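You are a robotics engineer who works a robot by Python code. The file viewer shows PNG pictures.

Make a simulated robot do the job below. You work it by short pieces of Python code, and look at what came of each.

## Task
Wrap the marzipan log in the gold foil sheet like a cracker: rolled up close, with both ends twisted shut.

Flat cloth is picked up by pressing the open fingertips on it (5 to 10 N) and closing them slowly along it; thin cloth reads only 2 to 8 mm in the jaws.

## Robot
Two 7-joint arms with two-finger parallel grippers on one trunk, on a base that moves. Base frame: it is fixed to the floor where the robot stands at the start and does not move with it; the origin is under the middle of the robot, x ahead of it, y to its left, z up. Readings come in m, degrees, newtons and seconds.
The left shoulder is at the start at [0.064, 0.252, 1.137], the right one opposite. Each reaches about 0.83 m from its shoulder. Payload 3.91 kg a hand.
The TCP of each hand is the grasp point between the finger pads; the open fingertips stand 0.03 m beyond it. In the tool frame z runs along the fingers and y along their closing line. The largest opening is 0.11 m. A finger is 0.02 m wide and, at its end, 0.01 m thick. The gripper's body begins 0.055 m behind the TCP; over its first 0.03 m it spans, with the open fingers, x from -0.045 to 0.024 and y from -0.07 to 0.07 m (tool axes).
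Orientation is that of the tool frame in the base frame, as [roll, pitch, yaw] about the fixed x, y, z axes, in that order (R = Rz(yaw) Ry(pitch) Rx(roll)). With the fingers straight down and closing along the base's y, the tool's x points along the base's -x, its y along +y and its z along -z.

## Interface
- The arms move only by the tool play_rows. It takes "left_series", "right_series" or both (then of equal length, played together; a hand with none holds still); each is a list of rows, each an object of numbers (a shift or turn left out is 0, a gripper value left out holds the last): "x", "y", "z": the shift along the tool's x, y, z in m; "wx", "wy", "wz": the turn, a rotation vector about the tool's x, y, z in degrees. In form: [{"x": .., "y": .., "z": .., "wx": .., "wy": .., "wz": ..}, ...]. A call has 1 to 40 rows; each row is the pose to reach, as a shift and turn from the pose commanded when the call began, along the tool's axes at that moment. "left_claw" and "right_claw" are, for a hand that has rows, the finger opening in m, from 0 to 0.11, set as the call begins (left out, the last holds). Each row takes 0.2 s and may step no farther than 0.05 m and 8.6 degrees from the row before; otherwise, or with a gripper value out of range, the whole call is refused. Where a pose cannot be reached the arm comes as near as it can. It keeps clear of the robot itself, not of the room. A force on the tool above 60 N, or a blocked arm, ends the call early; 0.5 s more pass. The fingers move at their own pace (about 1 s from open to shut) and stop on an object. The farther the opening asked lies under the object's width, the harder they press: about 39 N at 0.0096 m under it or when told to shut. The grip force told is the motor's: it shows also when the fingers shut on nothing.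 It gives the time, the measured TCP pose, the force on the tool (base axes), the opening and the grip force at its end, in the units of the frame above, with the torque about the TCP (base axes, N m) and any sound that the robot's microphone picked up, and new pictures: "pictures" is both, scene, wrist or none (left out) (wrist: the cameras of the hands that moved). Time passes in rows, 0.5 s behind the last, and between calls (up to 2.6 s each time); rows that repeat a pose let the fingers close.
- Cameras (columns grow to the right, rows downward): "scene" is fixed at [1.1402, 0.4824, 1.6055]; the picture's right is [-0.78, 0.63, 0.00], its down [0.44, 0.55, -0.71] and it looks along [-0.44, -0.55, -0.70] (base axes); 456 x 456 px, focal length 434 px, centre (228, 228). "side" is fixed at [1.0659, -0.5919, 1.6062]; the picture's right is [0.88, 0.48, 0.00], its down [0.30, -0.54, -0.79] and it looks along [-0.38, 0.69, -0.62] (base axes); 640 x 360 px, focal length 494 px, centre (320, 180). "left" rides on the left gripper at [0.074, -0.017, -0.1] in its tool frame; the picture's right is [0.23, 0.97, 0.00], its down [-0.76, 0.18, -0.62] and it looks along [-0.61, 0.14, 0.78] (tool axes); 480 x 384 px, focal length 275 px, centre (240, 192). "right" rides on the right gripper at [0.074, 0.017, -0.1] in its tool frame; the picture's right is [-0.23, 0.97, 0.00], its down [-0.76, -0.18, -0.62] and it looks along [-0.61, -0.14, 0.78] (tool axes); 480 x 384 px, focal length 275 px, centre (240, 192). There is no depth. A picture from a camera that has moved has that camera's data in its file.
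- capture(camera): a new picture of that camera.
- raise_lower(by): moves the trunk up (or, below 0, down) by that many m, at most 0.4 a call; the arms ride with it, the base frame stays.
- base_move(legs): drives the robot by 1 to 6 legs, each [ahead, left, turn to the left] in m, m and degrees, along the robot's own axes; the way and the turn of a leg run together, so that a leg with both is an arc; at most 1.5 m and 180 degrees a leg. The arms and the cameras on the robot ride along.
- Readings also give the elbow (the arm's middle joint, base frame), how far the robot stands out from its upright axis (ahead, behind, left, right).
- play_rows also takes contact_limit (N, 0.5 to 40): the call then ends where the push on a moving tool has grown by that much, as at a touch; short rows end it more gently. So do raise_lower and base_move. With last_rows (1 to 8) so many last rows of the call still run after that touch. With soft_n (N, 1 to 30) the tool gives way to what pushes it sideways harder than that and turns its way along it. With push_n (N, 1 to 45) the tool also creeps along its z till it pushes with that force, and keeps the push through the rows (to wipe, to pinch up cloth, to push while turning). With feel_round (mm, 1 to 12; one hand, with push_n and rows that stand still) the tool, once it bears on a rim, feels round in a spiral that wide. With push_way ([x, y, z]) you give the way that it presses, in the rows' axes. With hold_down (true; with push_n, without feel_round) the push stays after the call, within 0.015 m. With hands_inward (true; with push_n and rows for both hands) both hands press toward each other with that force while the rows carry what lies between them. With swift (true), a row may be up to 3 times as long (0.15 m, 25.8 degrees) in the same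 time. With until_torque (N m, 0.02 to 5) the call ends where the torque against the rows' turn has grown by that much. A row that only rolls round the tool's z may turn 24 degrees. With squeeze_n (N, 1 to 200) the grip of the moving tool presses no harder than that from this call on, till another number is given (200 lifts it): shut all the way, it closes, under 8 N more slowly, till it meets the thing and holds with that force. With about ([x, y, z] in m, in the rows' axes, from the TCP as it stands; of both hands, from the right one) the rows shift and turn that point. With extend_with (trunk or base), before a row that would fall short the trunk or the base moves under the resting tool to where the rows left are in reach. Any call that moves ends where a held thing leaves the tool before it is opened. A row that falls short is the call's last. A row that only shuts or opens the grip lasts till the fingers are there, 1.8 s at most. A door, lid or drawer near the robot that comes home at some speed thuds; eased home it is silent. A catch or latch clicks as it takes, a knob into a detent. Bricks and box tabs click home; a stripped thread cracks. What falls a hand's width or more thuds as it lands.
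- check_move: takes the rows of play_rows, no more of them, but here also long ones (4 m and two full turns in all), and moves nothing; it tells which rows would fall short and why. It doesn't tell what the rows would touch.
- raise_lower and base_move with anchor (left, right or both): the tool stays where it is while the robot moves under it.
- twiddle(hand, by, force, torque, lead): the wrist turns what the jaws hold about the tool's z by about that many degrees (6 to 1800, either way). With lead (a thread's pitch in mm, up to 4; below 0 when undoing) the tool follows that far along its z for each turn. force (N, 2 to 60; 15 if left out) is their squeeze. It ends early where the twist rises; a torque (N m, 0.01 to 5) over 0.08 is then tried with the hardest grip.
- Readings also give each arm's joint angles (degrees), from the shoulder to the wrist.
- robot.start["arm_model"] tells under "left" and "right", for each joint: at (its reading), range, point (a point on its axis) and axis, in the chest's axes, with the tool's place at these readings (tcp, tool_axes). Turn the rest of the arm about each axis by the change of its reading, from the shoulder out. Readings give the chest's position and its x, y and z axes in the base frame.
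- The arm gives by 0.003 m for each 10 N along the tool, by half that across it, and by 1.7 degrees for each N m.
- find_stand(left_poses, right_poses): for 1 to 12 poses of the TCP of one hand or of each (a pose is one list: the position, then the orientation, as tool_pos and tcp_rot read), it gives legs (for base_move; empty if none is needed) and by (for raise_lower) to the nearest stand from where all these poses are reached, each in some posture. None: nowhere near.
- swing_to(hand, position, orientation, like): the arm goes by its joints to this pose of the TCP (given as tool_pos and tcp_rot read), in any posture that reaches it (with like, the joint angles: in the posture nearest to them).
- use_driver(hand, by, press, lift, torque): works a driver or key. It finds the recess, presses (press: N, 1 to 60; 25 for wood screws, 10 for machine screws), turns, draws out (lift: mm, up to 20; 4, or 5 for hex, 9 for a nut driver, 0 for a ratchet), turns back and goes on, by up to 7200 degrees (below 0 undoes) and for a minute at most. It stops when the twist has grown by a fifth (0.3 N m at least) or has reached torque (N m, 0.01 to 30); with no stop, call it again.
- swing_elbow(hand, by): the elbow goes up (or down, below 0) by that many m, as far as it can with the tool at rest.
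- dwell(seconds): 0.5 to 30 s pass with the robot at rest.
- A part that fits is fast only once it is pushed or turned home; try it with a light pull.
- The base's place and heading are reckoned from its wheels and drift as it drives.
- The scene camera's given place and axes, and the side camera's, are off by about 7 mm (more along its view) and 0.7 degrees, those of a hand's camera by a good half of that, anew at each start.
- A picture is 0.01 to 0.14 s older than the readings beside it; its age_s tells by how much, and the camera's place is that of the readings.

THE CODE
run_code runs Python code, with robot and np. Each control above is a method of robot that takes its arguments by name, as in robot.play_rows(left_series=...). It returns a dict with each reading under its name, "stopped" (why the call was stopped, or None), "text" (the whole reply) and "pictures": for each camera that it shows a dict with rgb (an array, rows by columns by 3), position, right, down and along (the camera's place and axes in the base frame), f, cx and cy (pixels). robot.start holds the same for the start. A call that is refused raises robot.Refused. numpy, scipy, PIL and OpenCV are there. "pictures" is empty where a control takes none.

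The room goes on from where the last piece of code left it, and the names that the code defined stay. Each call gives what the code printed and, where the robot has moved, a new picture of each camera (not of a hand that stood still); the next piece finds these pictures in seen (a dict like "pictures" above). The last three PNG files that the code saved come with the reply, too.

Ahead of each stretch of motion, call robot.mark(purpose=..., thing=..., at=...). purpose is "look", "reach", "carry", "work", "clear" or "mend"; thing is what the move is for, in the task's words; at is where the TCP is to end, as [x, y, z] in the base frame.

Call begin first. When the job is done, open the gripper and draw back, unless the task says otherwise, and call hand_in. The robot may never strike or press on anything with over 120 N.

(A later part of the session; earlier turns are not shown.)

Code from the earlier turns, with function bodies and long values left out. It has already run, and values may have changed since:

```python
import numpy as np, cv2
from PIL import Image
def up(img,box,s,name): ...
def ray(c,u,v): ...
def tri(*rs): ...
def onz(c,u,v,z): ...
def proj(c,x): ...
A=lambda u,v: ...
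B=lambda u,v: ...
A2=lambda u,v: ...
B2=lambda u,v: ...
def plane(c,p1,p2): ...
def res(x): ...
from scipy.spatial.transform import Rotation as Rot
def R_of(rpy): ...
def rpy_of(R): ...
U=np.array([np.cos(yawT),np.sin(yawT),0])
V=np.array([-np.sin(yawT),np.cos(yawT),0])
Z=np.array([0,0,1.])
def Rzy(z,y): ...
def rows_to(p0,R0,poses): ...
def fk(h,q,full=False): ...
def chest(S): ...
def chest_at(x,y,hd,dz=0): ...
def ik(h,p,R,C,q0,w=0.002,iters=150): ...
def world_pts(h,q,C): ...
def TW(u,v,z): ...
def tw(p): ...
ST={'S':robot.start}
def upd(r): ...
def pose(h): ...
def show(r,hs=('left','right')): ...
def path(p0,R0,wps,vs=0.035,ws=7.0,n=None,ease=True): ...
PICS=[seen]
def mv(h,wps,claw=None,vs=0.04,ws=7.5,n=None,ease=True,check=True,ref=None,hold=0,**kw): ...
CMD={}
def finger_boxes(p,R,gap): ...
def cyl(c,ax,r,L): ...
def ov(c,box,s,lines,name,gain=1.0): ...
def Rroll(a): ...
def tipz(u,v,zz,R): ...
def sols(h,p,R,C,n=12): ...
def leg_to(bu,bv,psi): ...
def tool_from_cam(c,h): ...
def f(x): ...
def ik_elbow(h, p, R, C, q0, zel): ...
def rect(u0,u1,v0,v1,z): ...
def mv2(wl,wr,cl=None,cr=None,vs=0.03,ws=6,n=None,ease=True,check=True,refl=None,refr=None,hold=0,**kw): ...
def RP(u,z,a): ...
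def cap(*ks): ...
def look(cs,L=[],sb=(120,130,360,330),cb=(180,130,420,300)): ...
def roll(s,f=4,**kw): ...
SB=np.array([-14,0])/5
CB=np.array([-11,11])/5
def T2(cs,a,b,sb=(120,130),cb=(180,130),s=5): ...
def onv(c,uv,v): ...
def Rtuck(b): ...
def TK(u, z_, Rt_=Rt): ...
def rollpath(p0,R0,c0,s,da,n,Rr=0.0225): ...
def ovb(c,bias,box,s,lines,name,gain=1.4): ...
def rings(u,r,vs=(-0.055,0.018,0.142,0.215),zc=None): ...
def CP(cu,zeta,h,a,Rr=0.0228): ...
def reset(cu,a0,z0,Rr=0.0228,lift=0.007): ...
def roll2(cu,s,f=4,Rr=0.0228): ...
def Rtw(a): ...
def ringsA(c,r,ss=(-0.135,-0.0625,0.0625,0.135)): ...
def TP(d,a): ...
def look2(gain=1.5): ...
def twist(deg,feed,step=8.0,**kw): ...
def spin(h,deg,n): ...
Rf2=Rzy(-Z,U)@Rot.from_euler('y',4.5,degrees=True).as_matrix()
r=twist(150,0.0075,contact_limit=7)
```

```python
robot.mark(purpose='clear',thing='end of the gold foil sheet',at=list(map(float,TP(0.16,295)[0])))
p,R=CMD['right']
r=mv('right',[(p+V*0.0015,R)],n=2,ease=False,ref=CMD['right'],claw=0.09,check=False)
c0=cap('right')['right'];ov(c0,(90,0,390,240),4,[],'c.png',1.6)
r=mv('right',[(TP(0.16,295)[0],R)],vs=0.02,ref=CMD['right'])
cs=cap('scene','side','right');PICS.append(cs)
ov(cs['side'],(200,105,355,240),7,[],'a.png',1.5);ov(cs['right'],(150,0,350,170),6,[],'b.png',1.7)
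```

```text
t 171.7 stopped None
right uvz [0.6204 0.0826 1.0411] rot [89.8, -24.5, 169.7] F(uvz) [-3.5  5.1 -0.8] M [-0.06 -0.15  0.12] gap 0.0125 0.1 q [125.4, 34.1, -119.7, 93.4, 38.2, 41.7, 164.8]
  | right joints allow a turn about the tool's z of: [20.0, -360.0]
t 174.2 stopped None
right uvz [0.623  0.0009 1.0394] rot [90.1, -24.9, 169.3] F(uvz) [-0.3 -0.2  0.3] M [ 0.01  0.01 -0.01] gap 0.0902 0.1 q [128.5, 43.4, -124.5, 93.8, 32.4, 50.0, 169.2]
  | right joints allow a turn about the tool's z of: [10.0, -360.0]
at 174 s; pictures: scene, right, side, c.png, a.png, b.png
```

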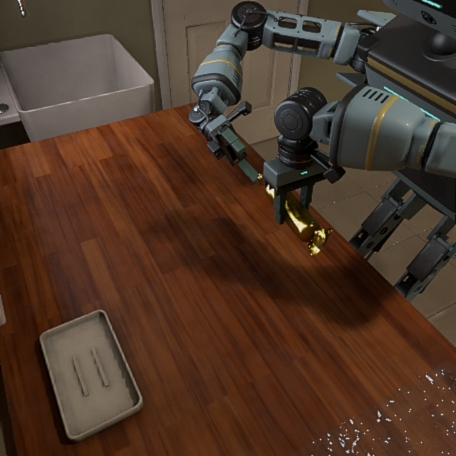

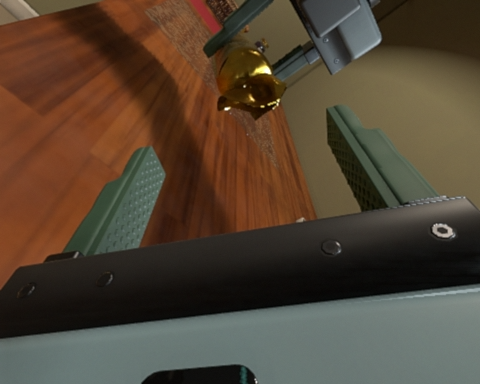

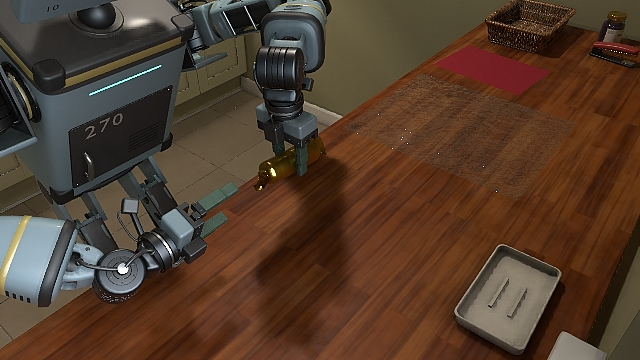

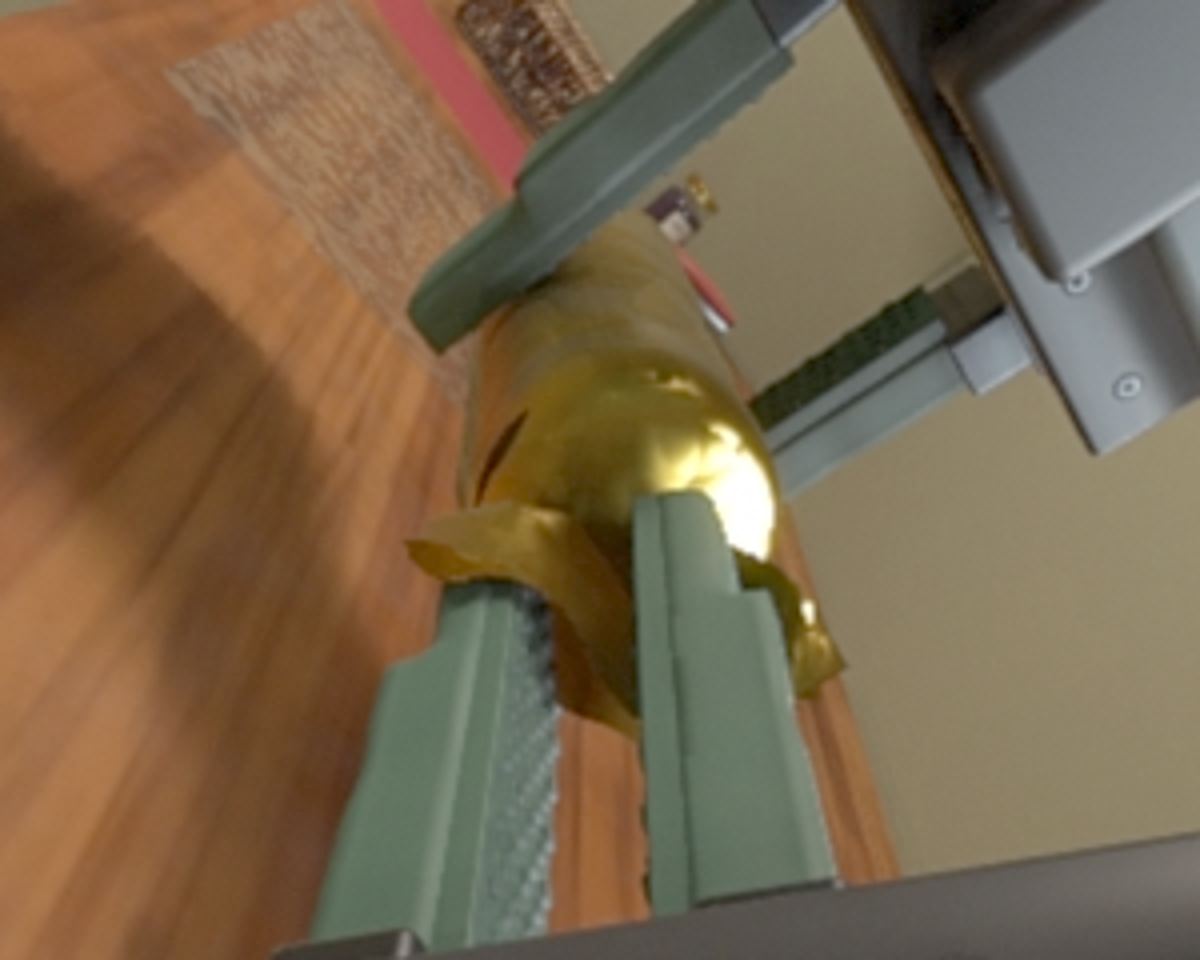

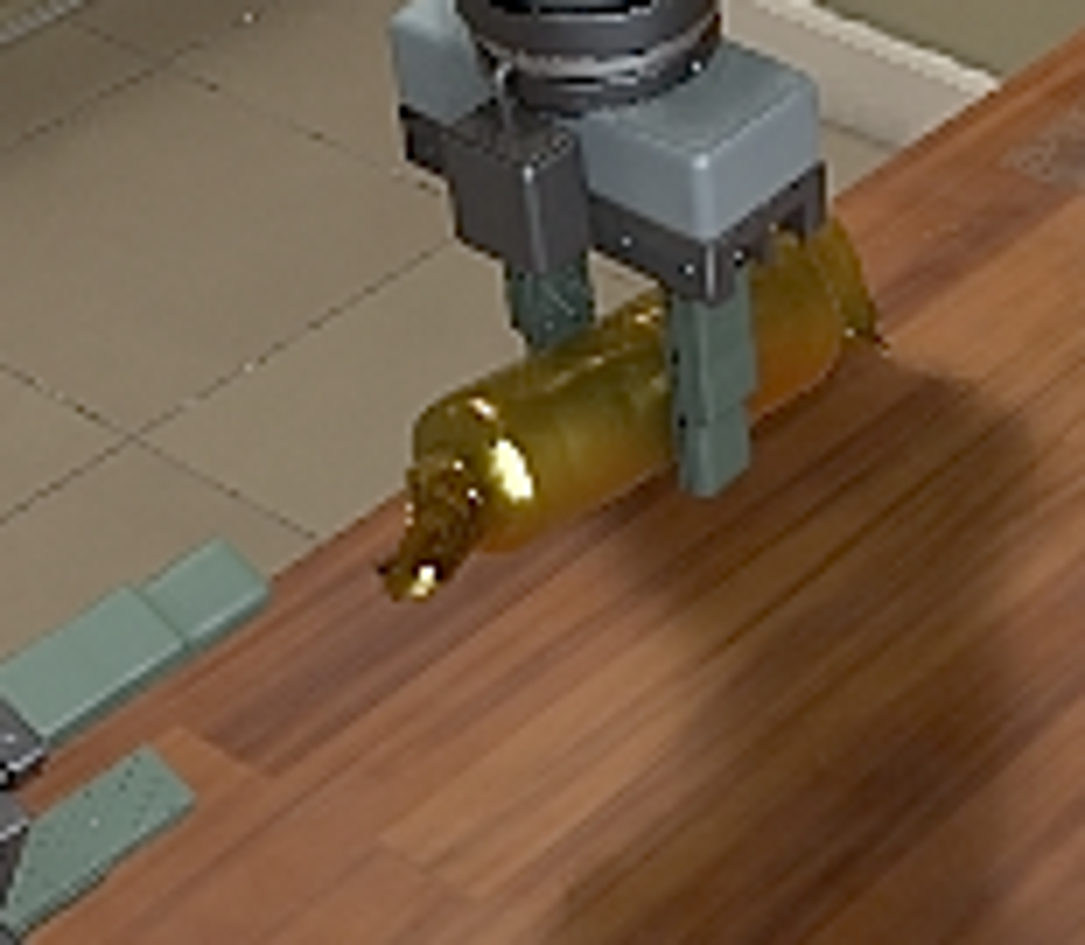

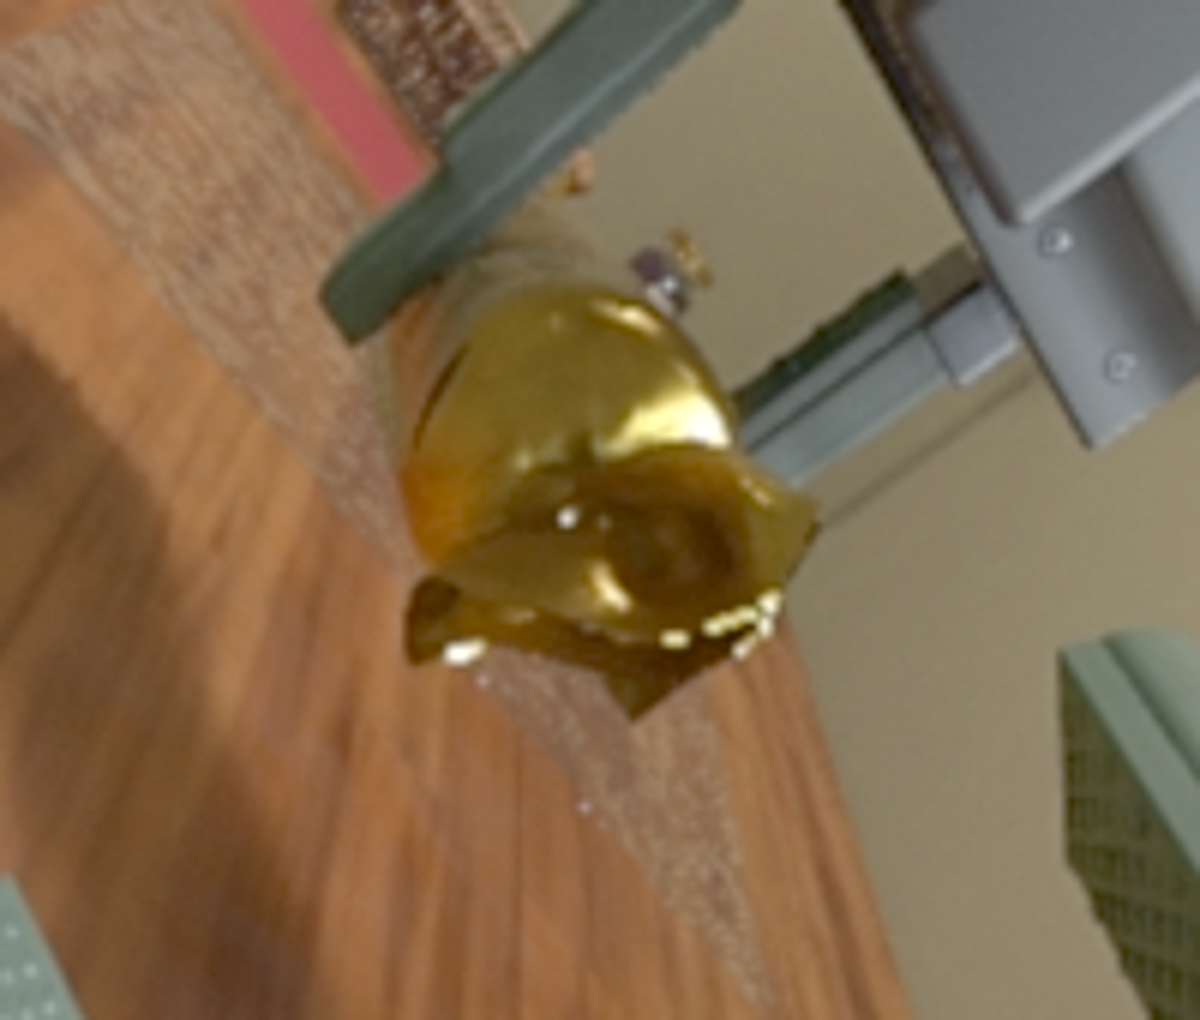

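```python
ov(cs['right'],(205,40,275,110),14,[],'c.png',1.8)
pl_,Rl=pose('left');ax0=pl_+Rl[:,2]*0.010
ovb(cs['side'],SB,(240,115,345,205),10,ringsA(ax0,0.0235,(-0.0625,0.0625)),'a.png',1.6)
ovb(cs['scene'],CB,(245,160,345,270),9,ringsA(ax0,0.0235,(-0.0625,0.0625)),'b.png',1.9)
```

```text
at 174 s; pictures: c.png, a.png, b.png
```

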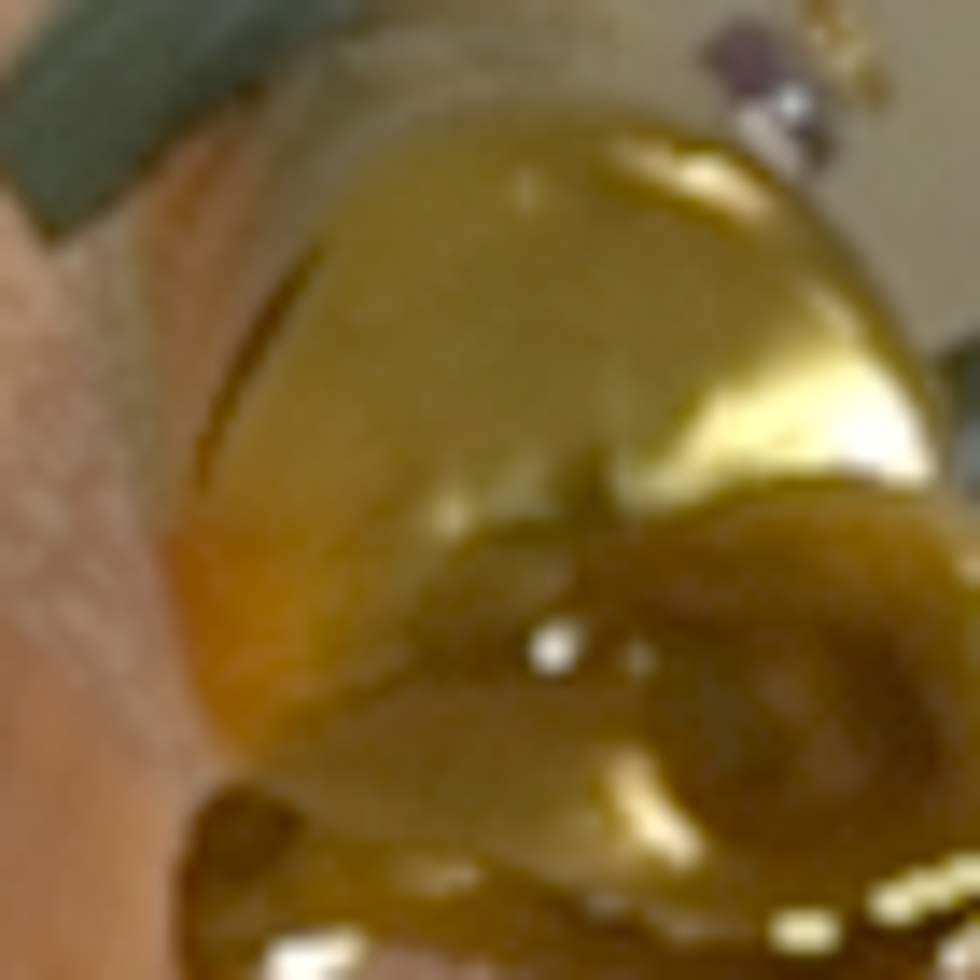

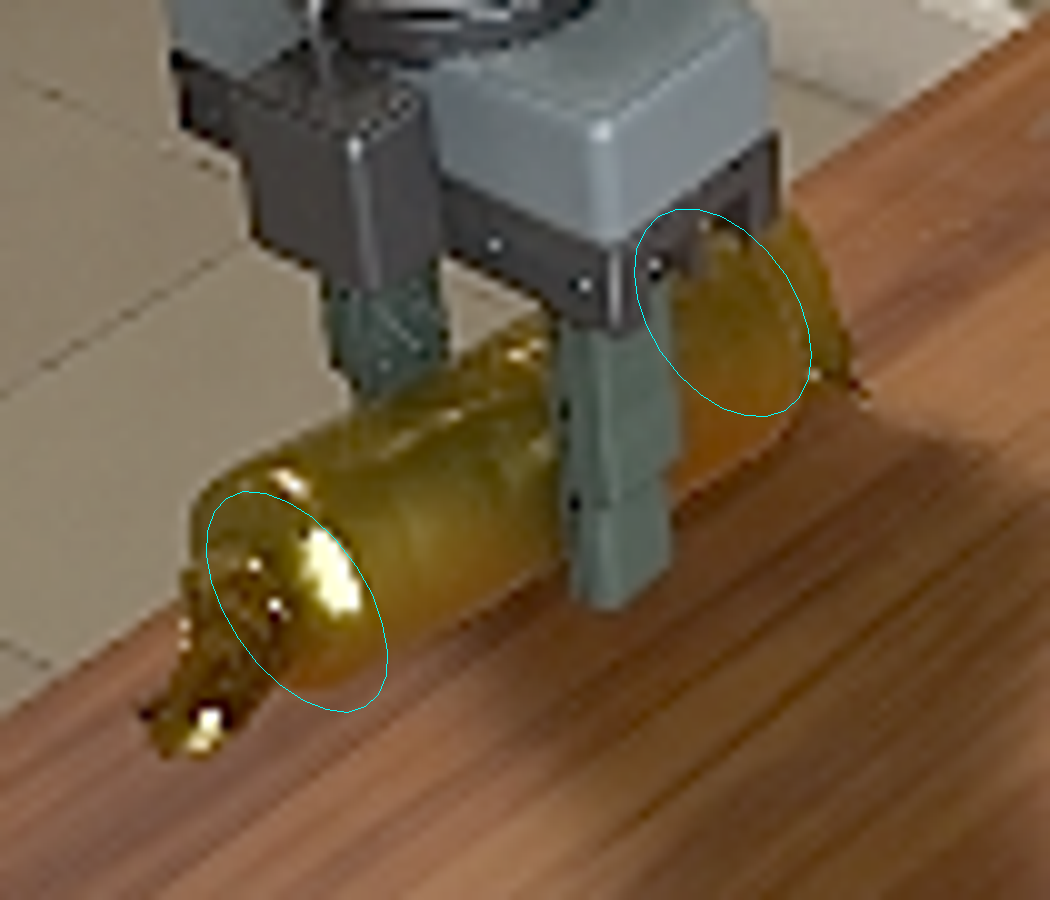

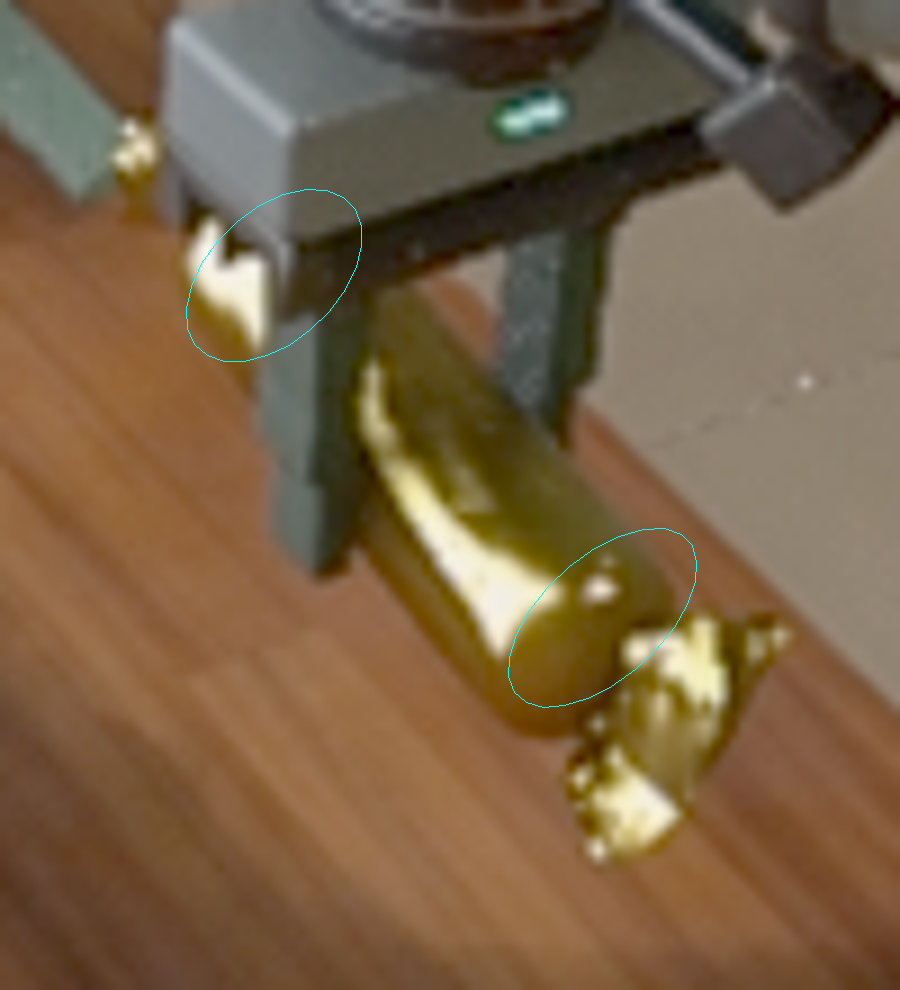

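```python
Rd=Rot.from_euler('z',-55,degrees=True).as_matrix()@Rzy(-Z,U)@Rot.from_euler('y',6.5,degrees=True).as_matrix()
PD=TW(0.64,0.17,0.932)
robot.mark(purpose='carry',thing='wrapped marzipan log',at=list(map(float,PD)))
r=mv2([(PD+Z*0.036,Rd)],[(TW(0.55,-0.12,1.09),Rtw(280))],vs=0.02,ws=6.5,refl=CMD['left'],refr=CMD['right'])
cs=cap('scene','side','right','left');PICS.append(cs)
ov(cs['side'],(225,150,365,240),8,[],'a.png',1.5);ov(cs['scene'],(215,180,340,300),8,[],'b.png',1.9)
```

```text
t 176.8 stopped None
left uvz [0.6401 0.1722 0.9685] rot [179.7, -6.5, 24.1] F(uvz) [ 0.1 -0.9 -2.2] M [-0.02  0.03  0.02] gap 0.0451 18.9 q [129.5, 18.4, -104.7, 86.6, -83.6, 81.3, 101.4]
right uvz [ 0.5513 -0.1221  1.0883] rot [89.9, -10.2, 169.5] F(uvz) [ 0.4 -0.6  0.1] M [-0.01 -0.03  0.04] gap 0.0902 0.0 q [142.3, 67.2, -130.7, 106.4, 17.6, 57.3, 167.7]
  | left joints allow a turn about the tool's z of: [270.0, -70.0]
  | right joints allow a turn about the tool's z of: [10.0, -360.0]
at 177 s; pictures: scene, right, left, side, a.png, b.png
```

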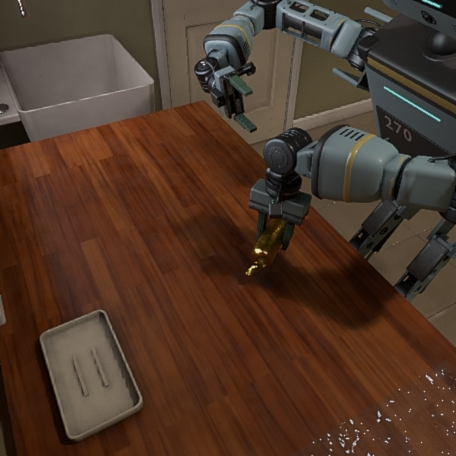

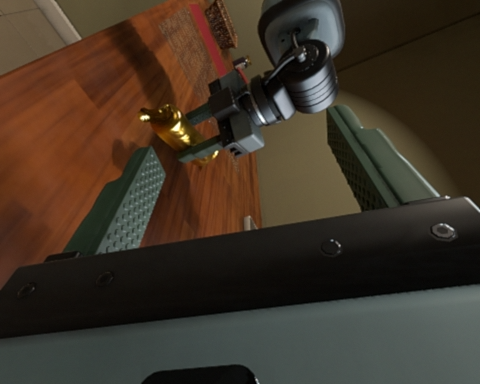

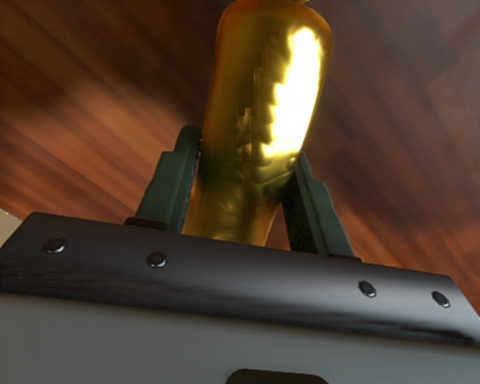

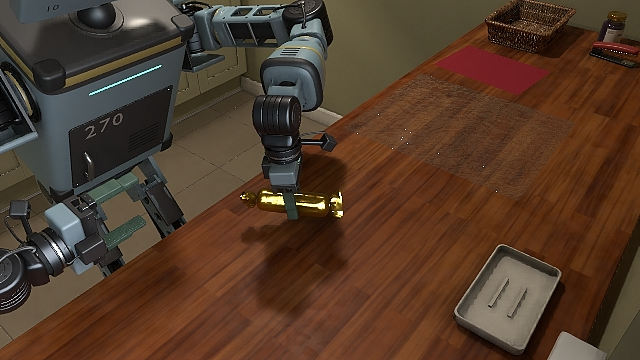

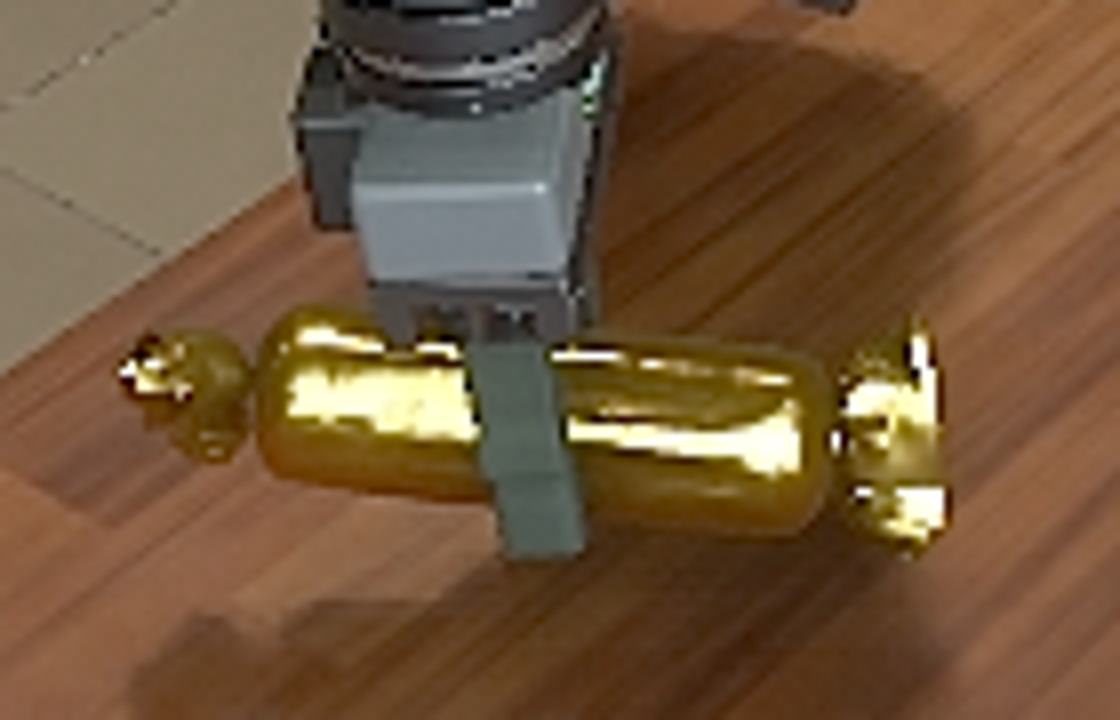

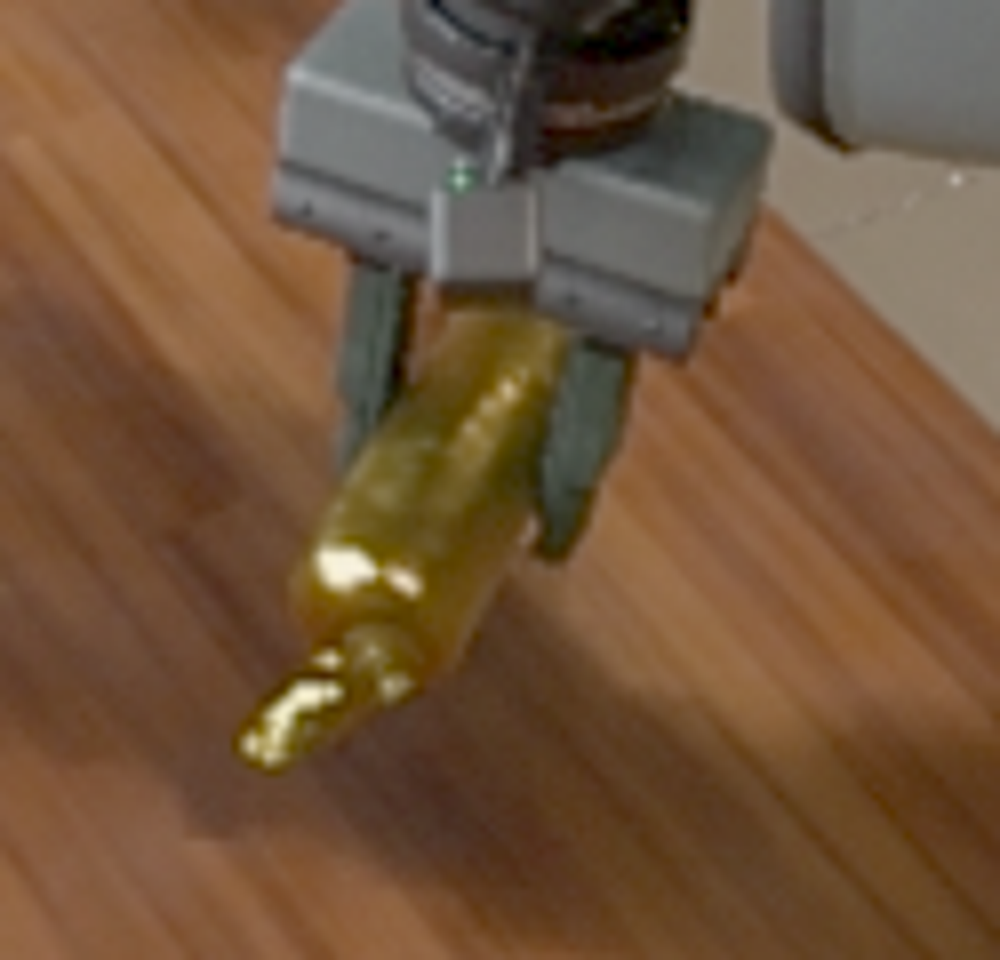

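```python
r=mv('left',[(PD+Z*0.018,Rd)],vs=0.009,ease=False,ref=CMD['left'])
r=mv('left',[(PD-Z*0.002,Rd)],vs=0.003,ease=False,ref=CMD['left'],contact_limit=3.5)
cs=cap('scene','side');PICS.append(cs)
ov(cs['side'],(225,165,365,255),8,[],'a.png',1.5);ov(cs['scene'],(215,190,340,310),8,[],'b.png',1.9)
```

```text
t 177.9 stopped None
left uvz [0.6399 0.1714 0.9497] rot [179.7, -6.5, 24.1] F(uvz) [ 0.3  0.3 -2.3] M [-0.02 -0.    0.  ] gap 0.0451 18.3 q [127.8, 18.2, -105.6, 86.5, -85.1, 79.8, 101.9]
  | left joints allow a turn about the tool's z of: [270.0, -70.0]
t 180.0 stopped stopped in row 7 (left hand): the force on the tool changed by as much as was asked; the commanded pose now lies on the row's line, as far along as the tool got
left uvz [0.6411 0.1708 0.9338] rot [179.7, -6.7, 24.2] F(uvz) [-0.6 -0.3 -1.5] M [ 0.01 -0.08  0.04] gap 0.0451 19.1 q [126.4, 18.0, -106.3, 86.4, -86.5, 78.6, 102.3]
  | left joints allow a turn about the tool's z of: [270.0, -70.0]
  | stopped in row 7 (left hand): the force on the tool changed by as much as was asked; the commanded pose now lies on the row's line, as far along as the tool got
at 180 s; pictures: scene, left, side, a.png, b.png
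```

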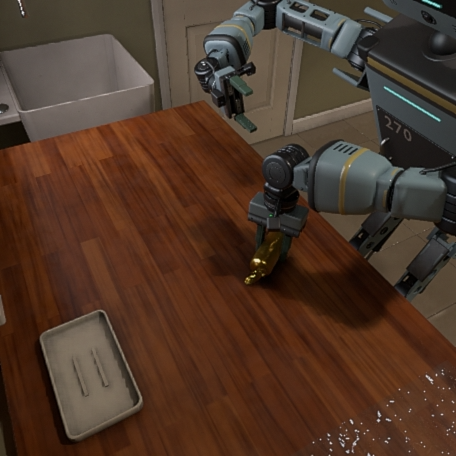

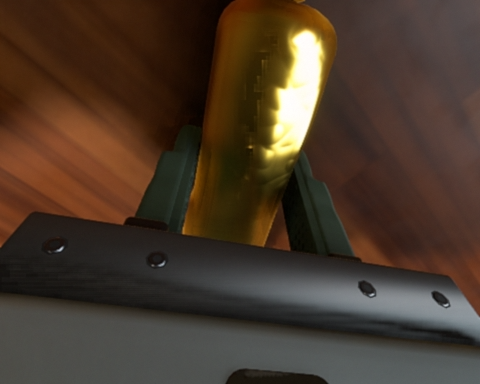

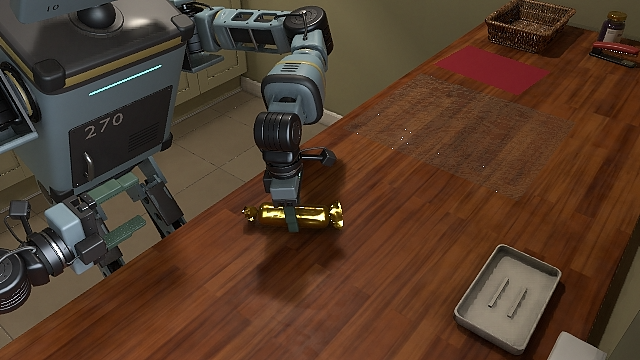

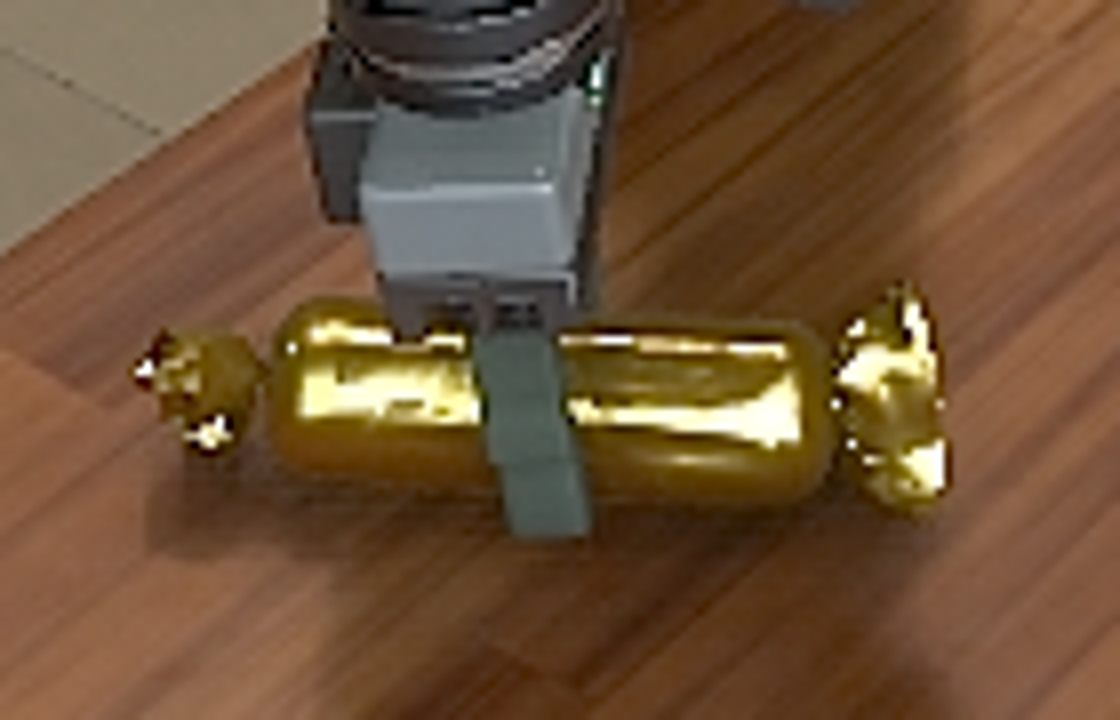

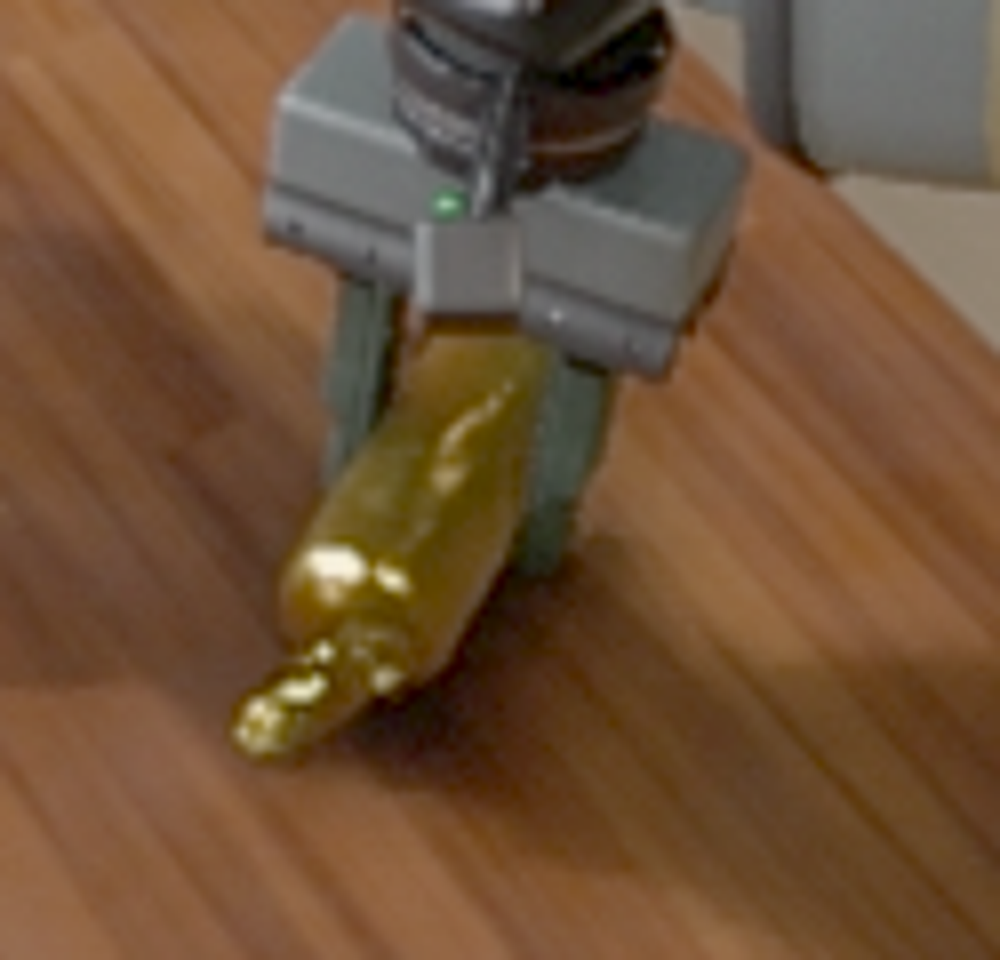

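```python
robot.mark(purpose='clear',thing='wrapped marzipan log',at=list(map(float,TW(0.56,0.36,1.10))))
r=upd(robot.play_rows(left_series=[{}]*3,left_claw=0.10));show(r,('left',))
if ST['S']['left_finger_gap']>0.07:
    p,R=pose('left');Rend=Rot.from_euler('z',-85,degrees=True).as_matrix()@Rzy(-Z,U)
    r=mv('left',[(p+Z*0.07,R),(TW(0.56,0.36,1.10),Rend)],vs=0.03)
cs=cap('scene','side','right');PICS.append(cs)
ov(cs['side'],(225,165,365,255),8,[],'a.png',1.5);ov(cs['scene'],(215,190,340,310),8,[],'b.png',1.9);ov(cs['right'],(110,70,250,200),7,[],'c.png',1.6)
```

```text
t 181.1 stopped None
left uvz [0.6413 0.1719 0.934 ] rot [179.7, -6.7, 24.2] F(uvz) [-0.7  0.5 -0.8] M [-0.01  0.01  0.  ] gap 0.0999 0.0 q [126.3, 18.0, -106.3, 86.4, -86.6, 78.6, 102.3]
  | left joints allow a turn about the tool's z of: [270.0, -70.0]
t 183.9 stopped None
left uvz [0.5608 0.3577 1.1005] rot [179.6, 0.0, -5.8] F(uvz) [ 0.1 -0.2 -0.3] M [ 0.02 -0.04 -0.01] gap 0.0999 0.0 q [140.4, 51.5, -94.6, 105.2, -71.7, 99.5, 59.6]
  | left joints allow a turn about the tool's z of: [230.0, -120.0]
at 184 s; pictures: scene, left, side, a.png, b.png, c.png
```

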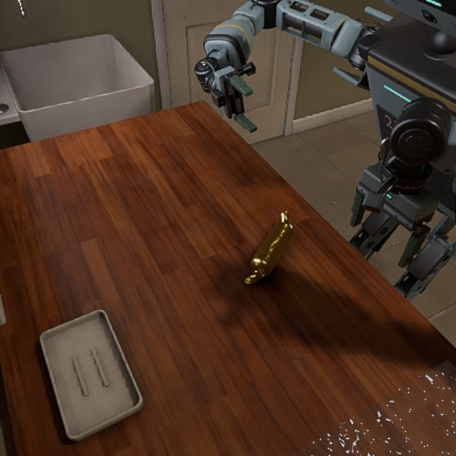

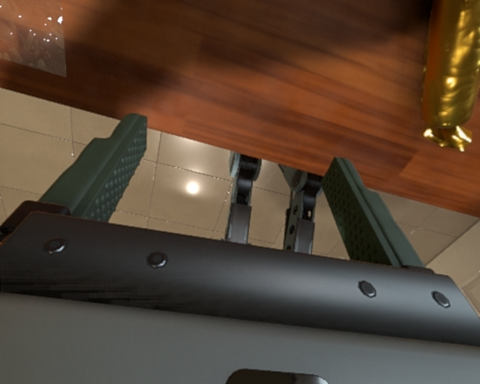

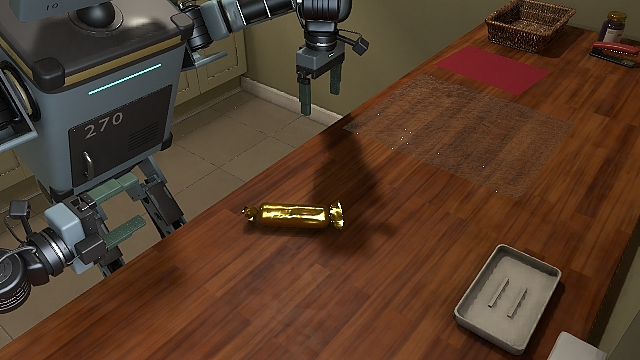

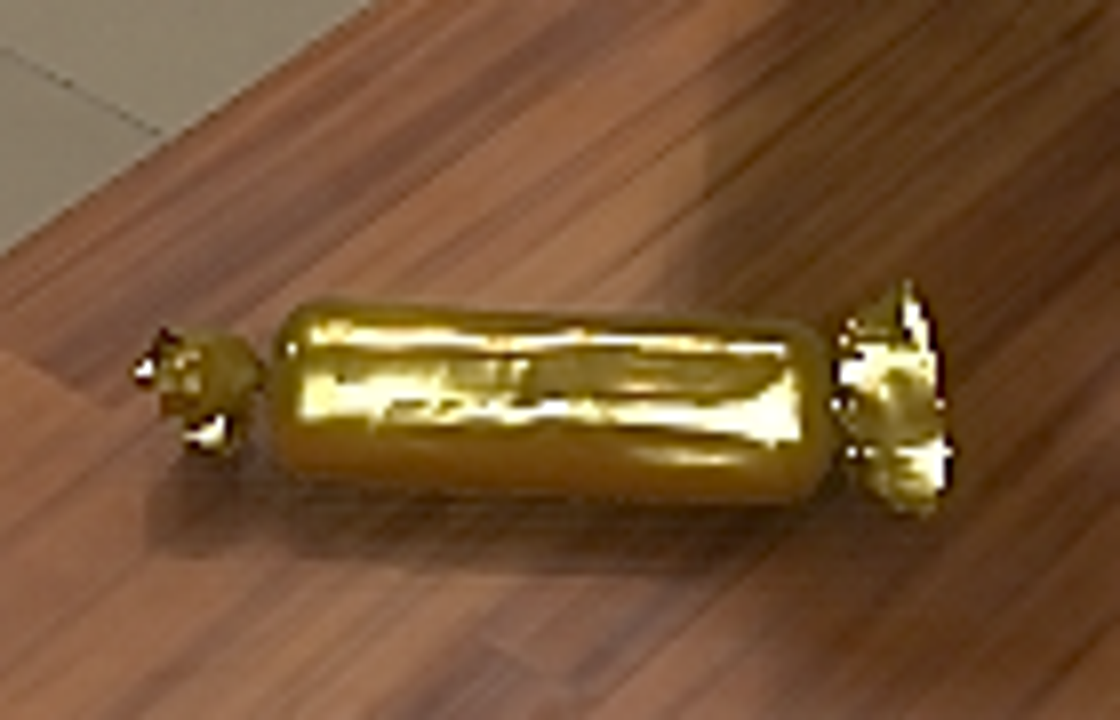

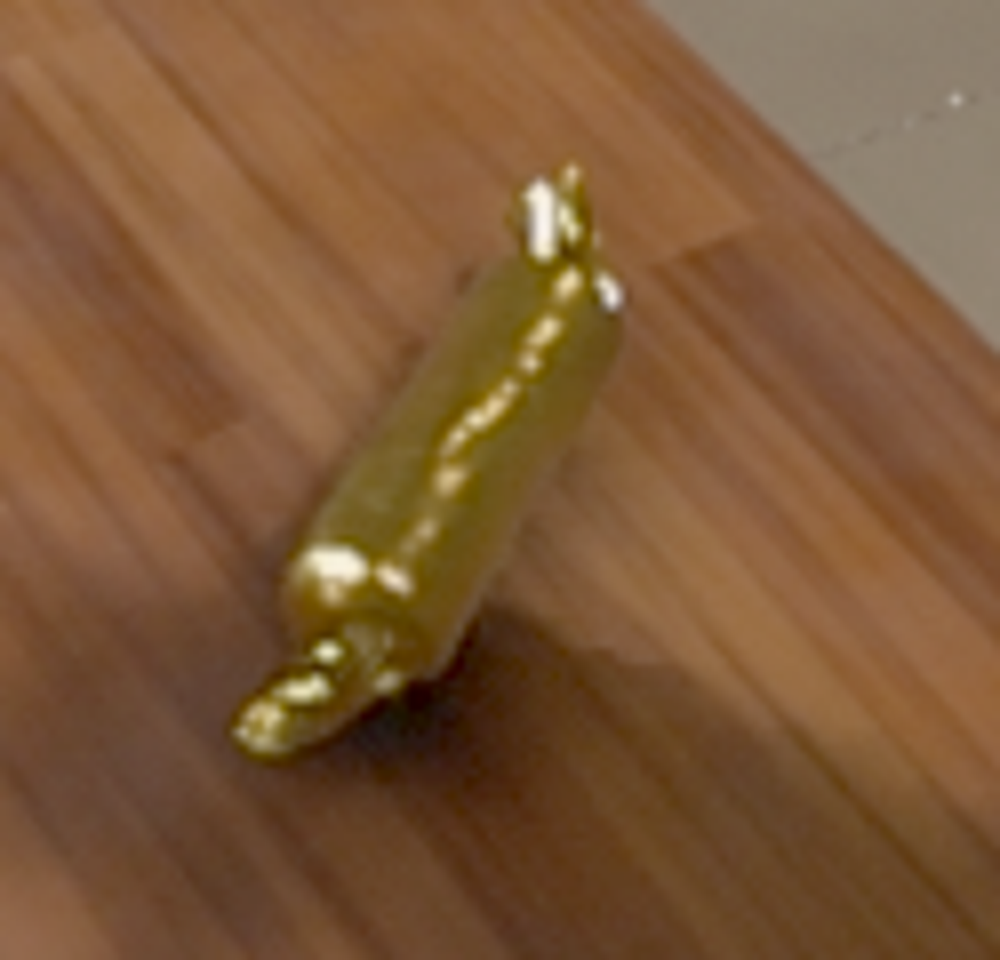

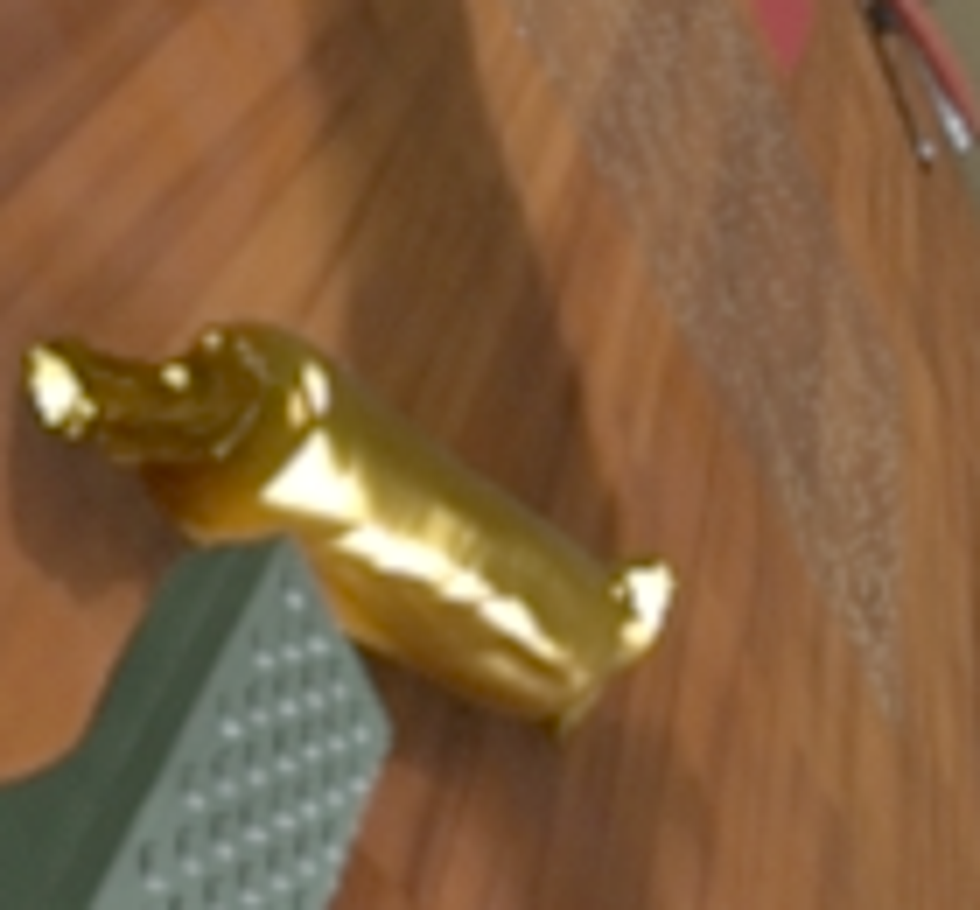

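```python
c=cap('left','side')
ov(c['left'],(380,0,480,170),6,[],'a.png',1.5)
a0=robot.start['pictures']['side']['rgb'].astype(int);a1=c['side']['rgb'].astype(int)
Image.fromarray(np.vstack([a0[:,320:],a1[:,320:]]).astype(np.uint8)).resize((640,1440)).save('b.png')
def wid(px): 
    d=(TW(0.641,0.172,0.923)-c['side']['position'])@c['side']['along'];return px/8*d/c['side']['f']
print('body width',wid(185),'body length',wid(565),'neck about',wid(40))
```

```text
body width 0.04757047269211289 body length 0.14528279497861504 neck about 0.01028550760910549
at 184 s; pictures: a.png, b.png
```

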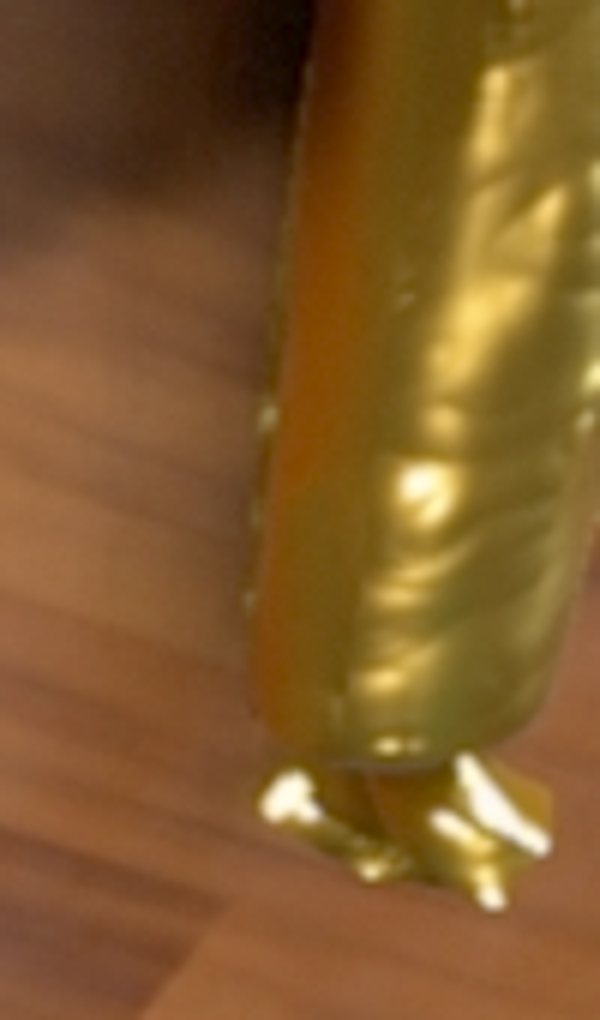

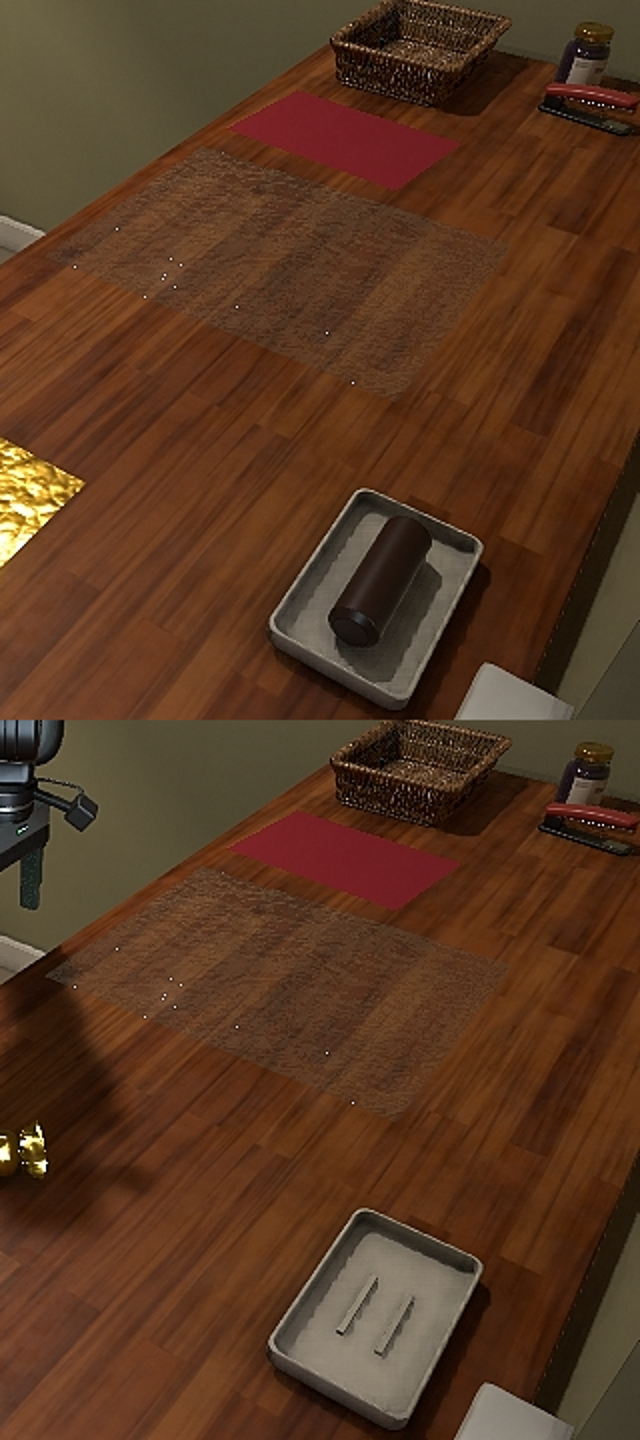

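Request:
hand_in()

```text
Handed in.
```

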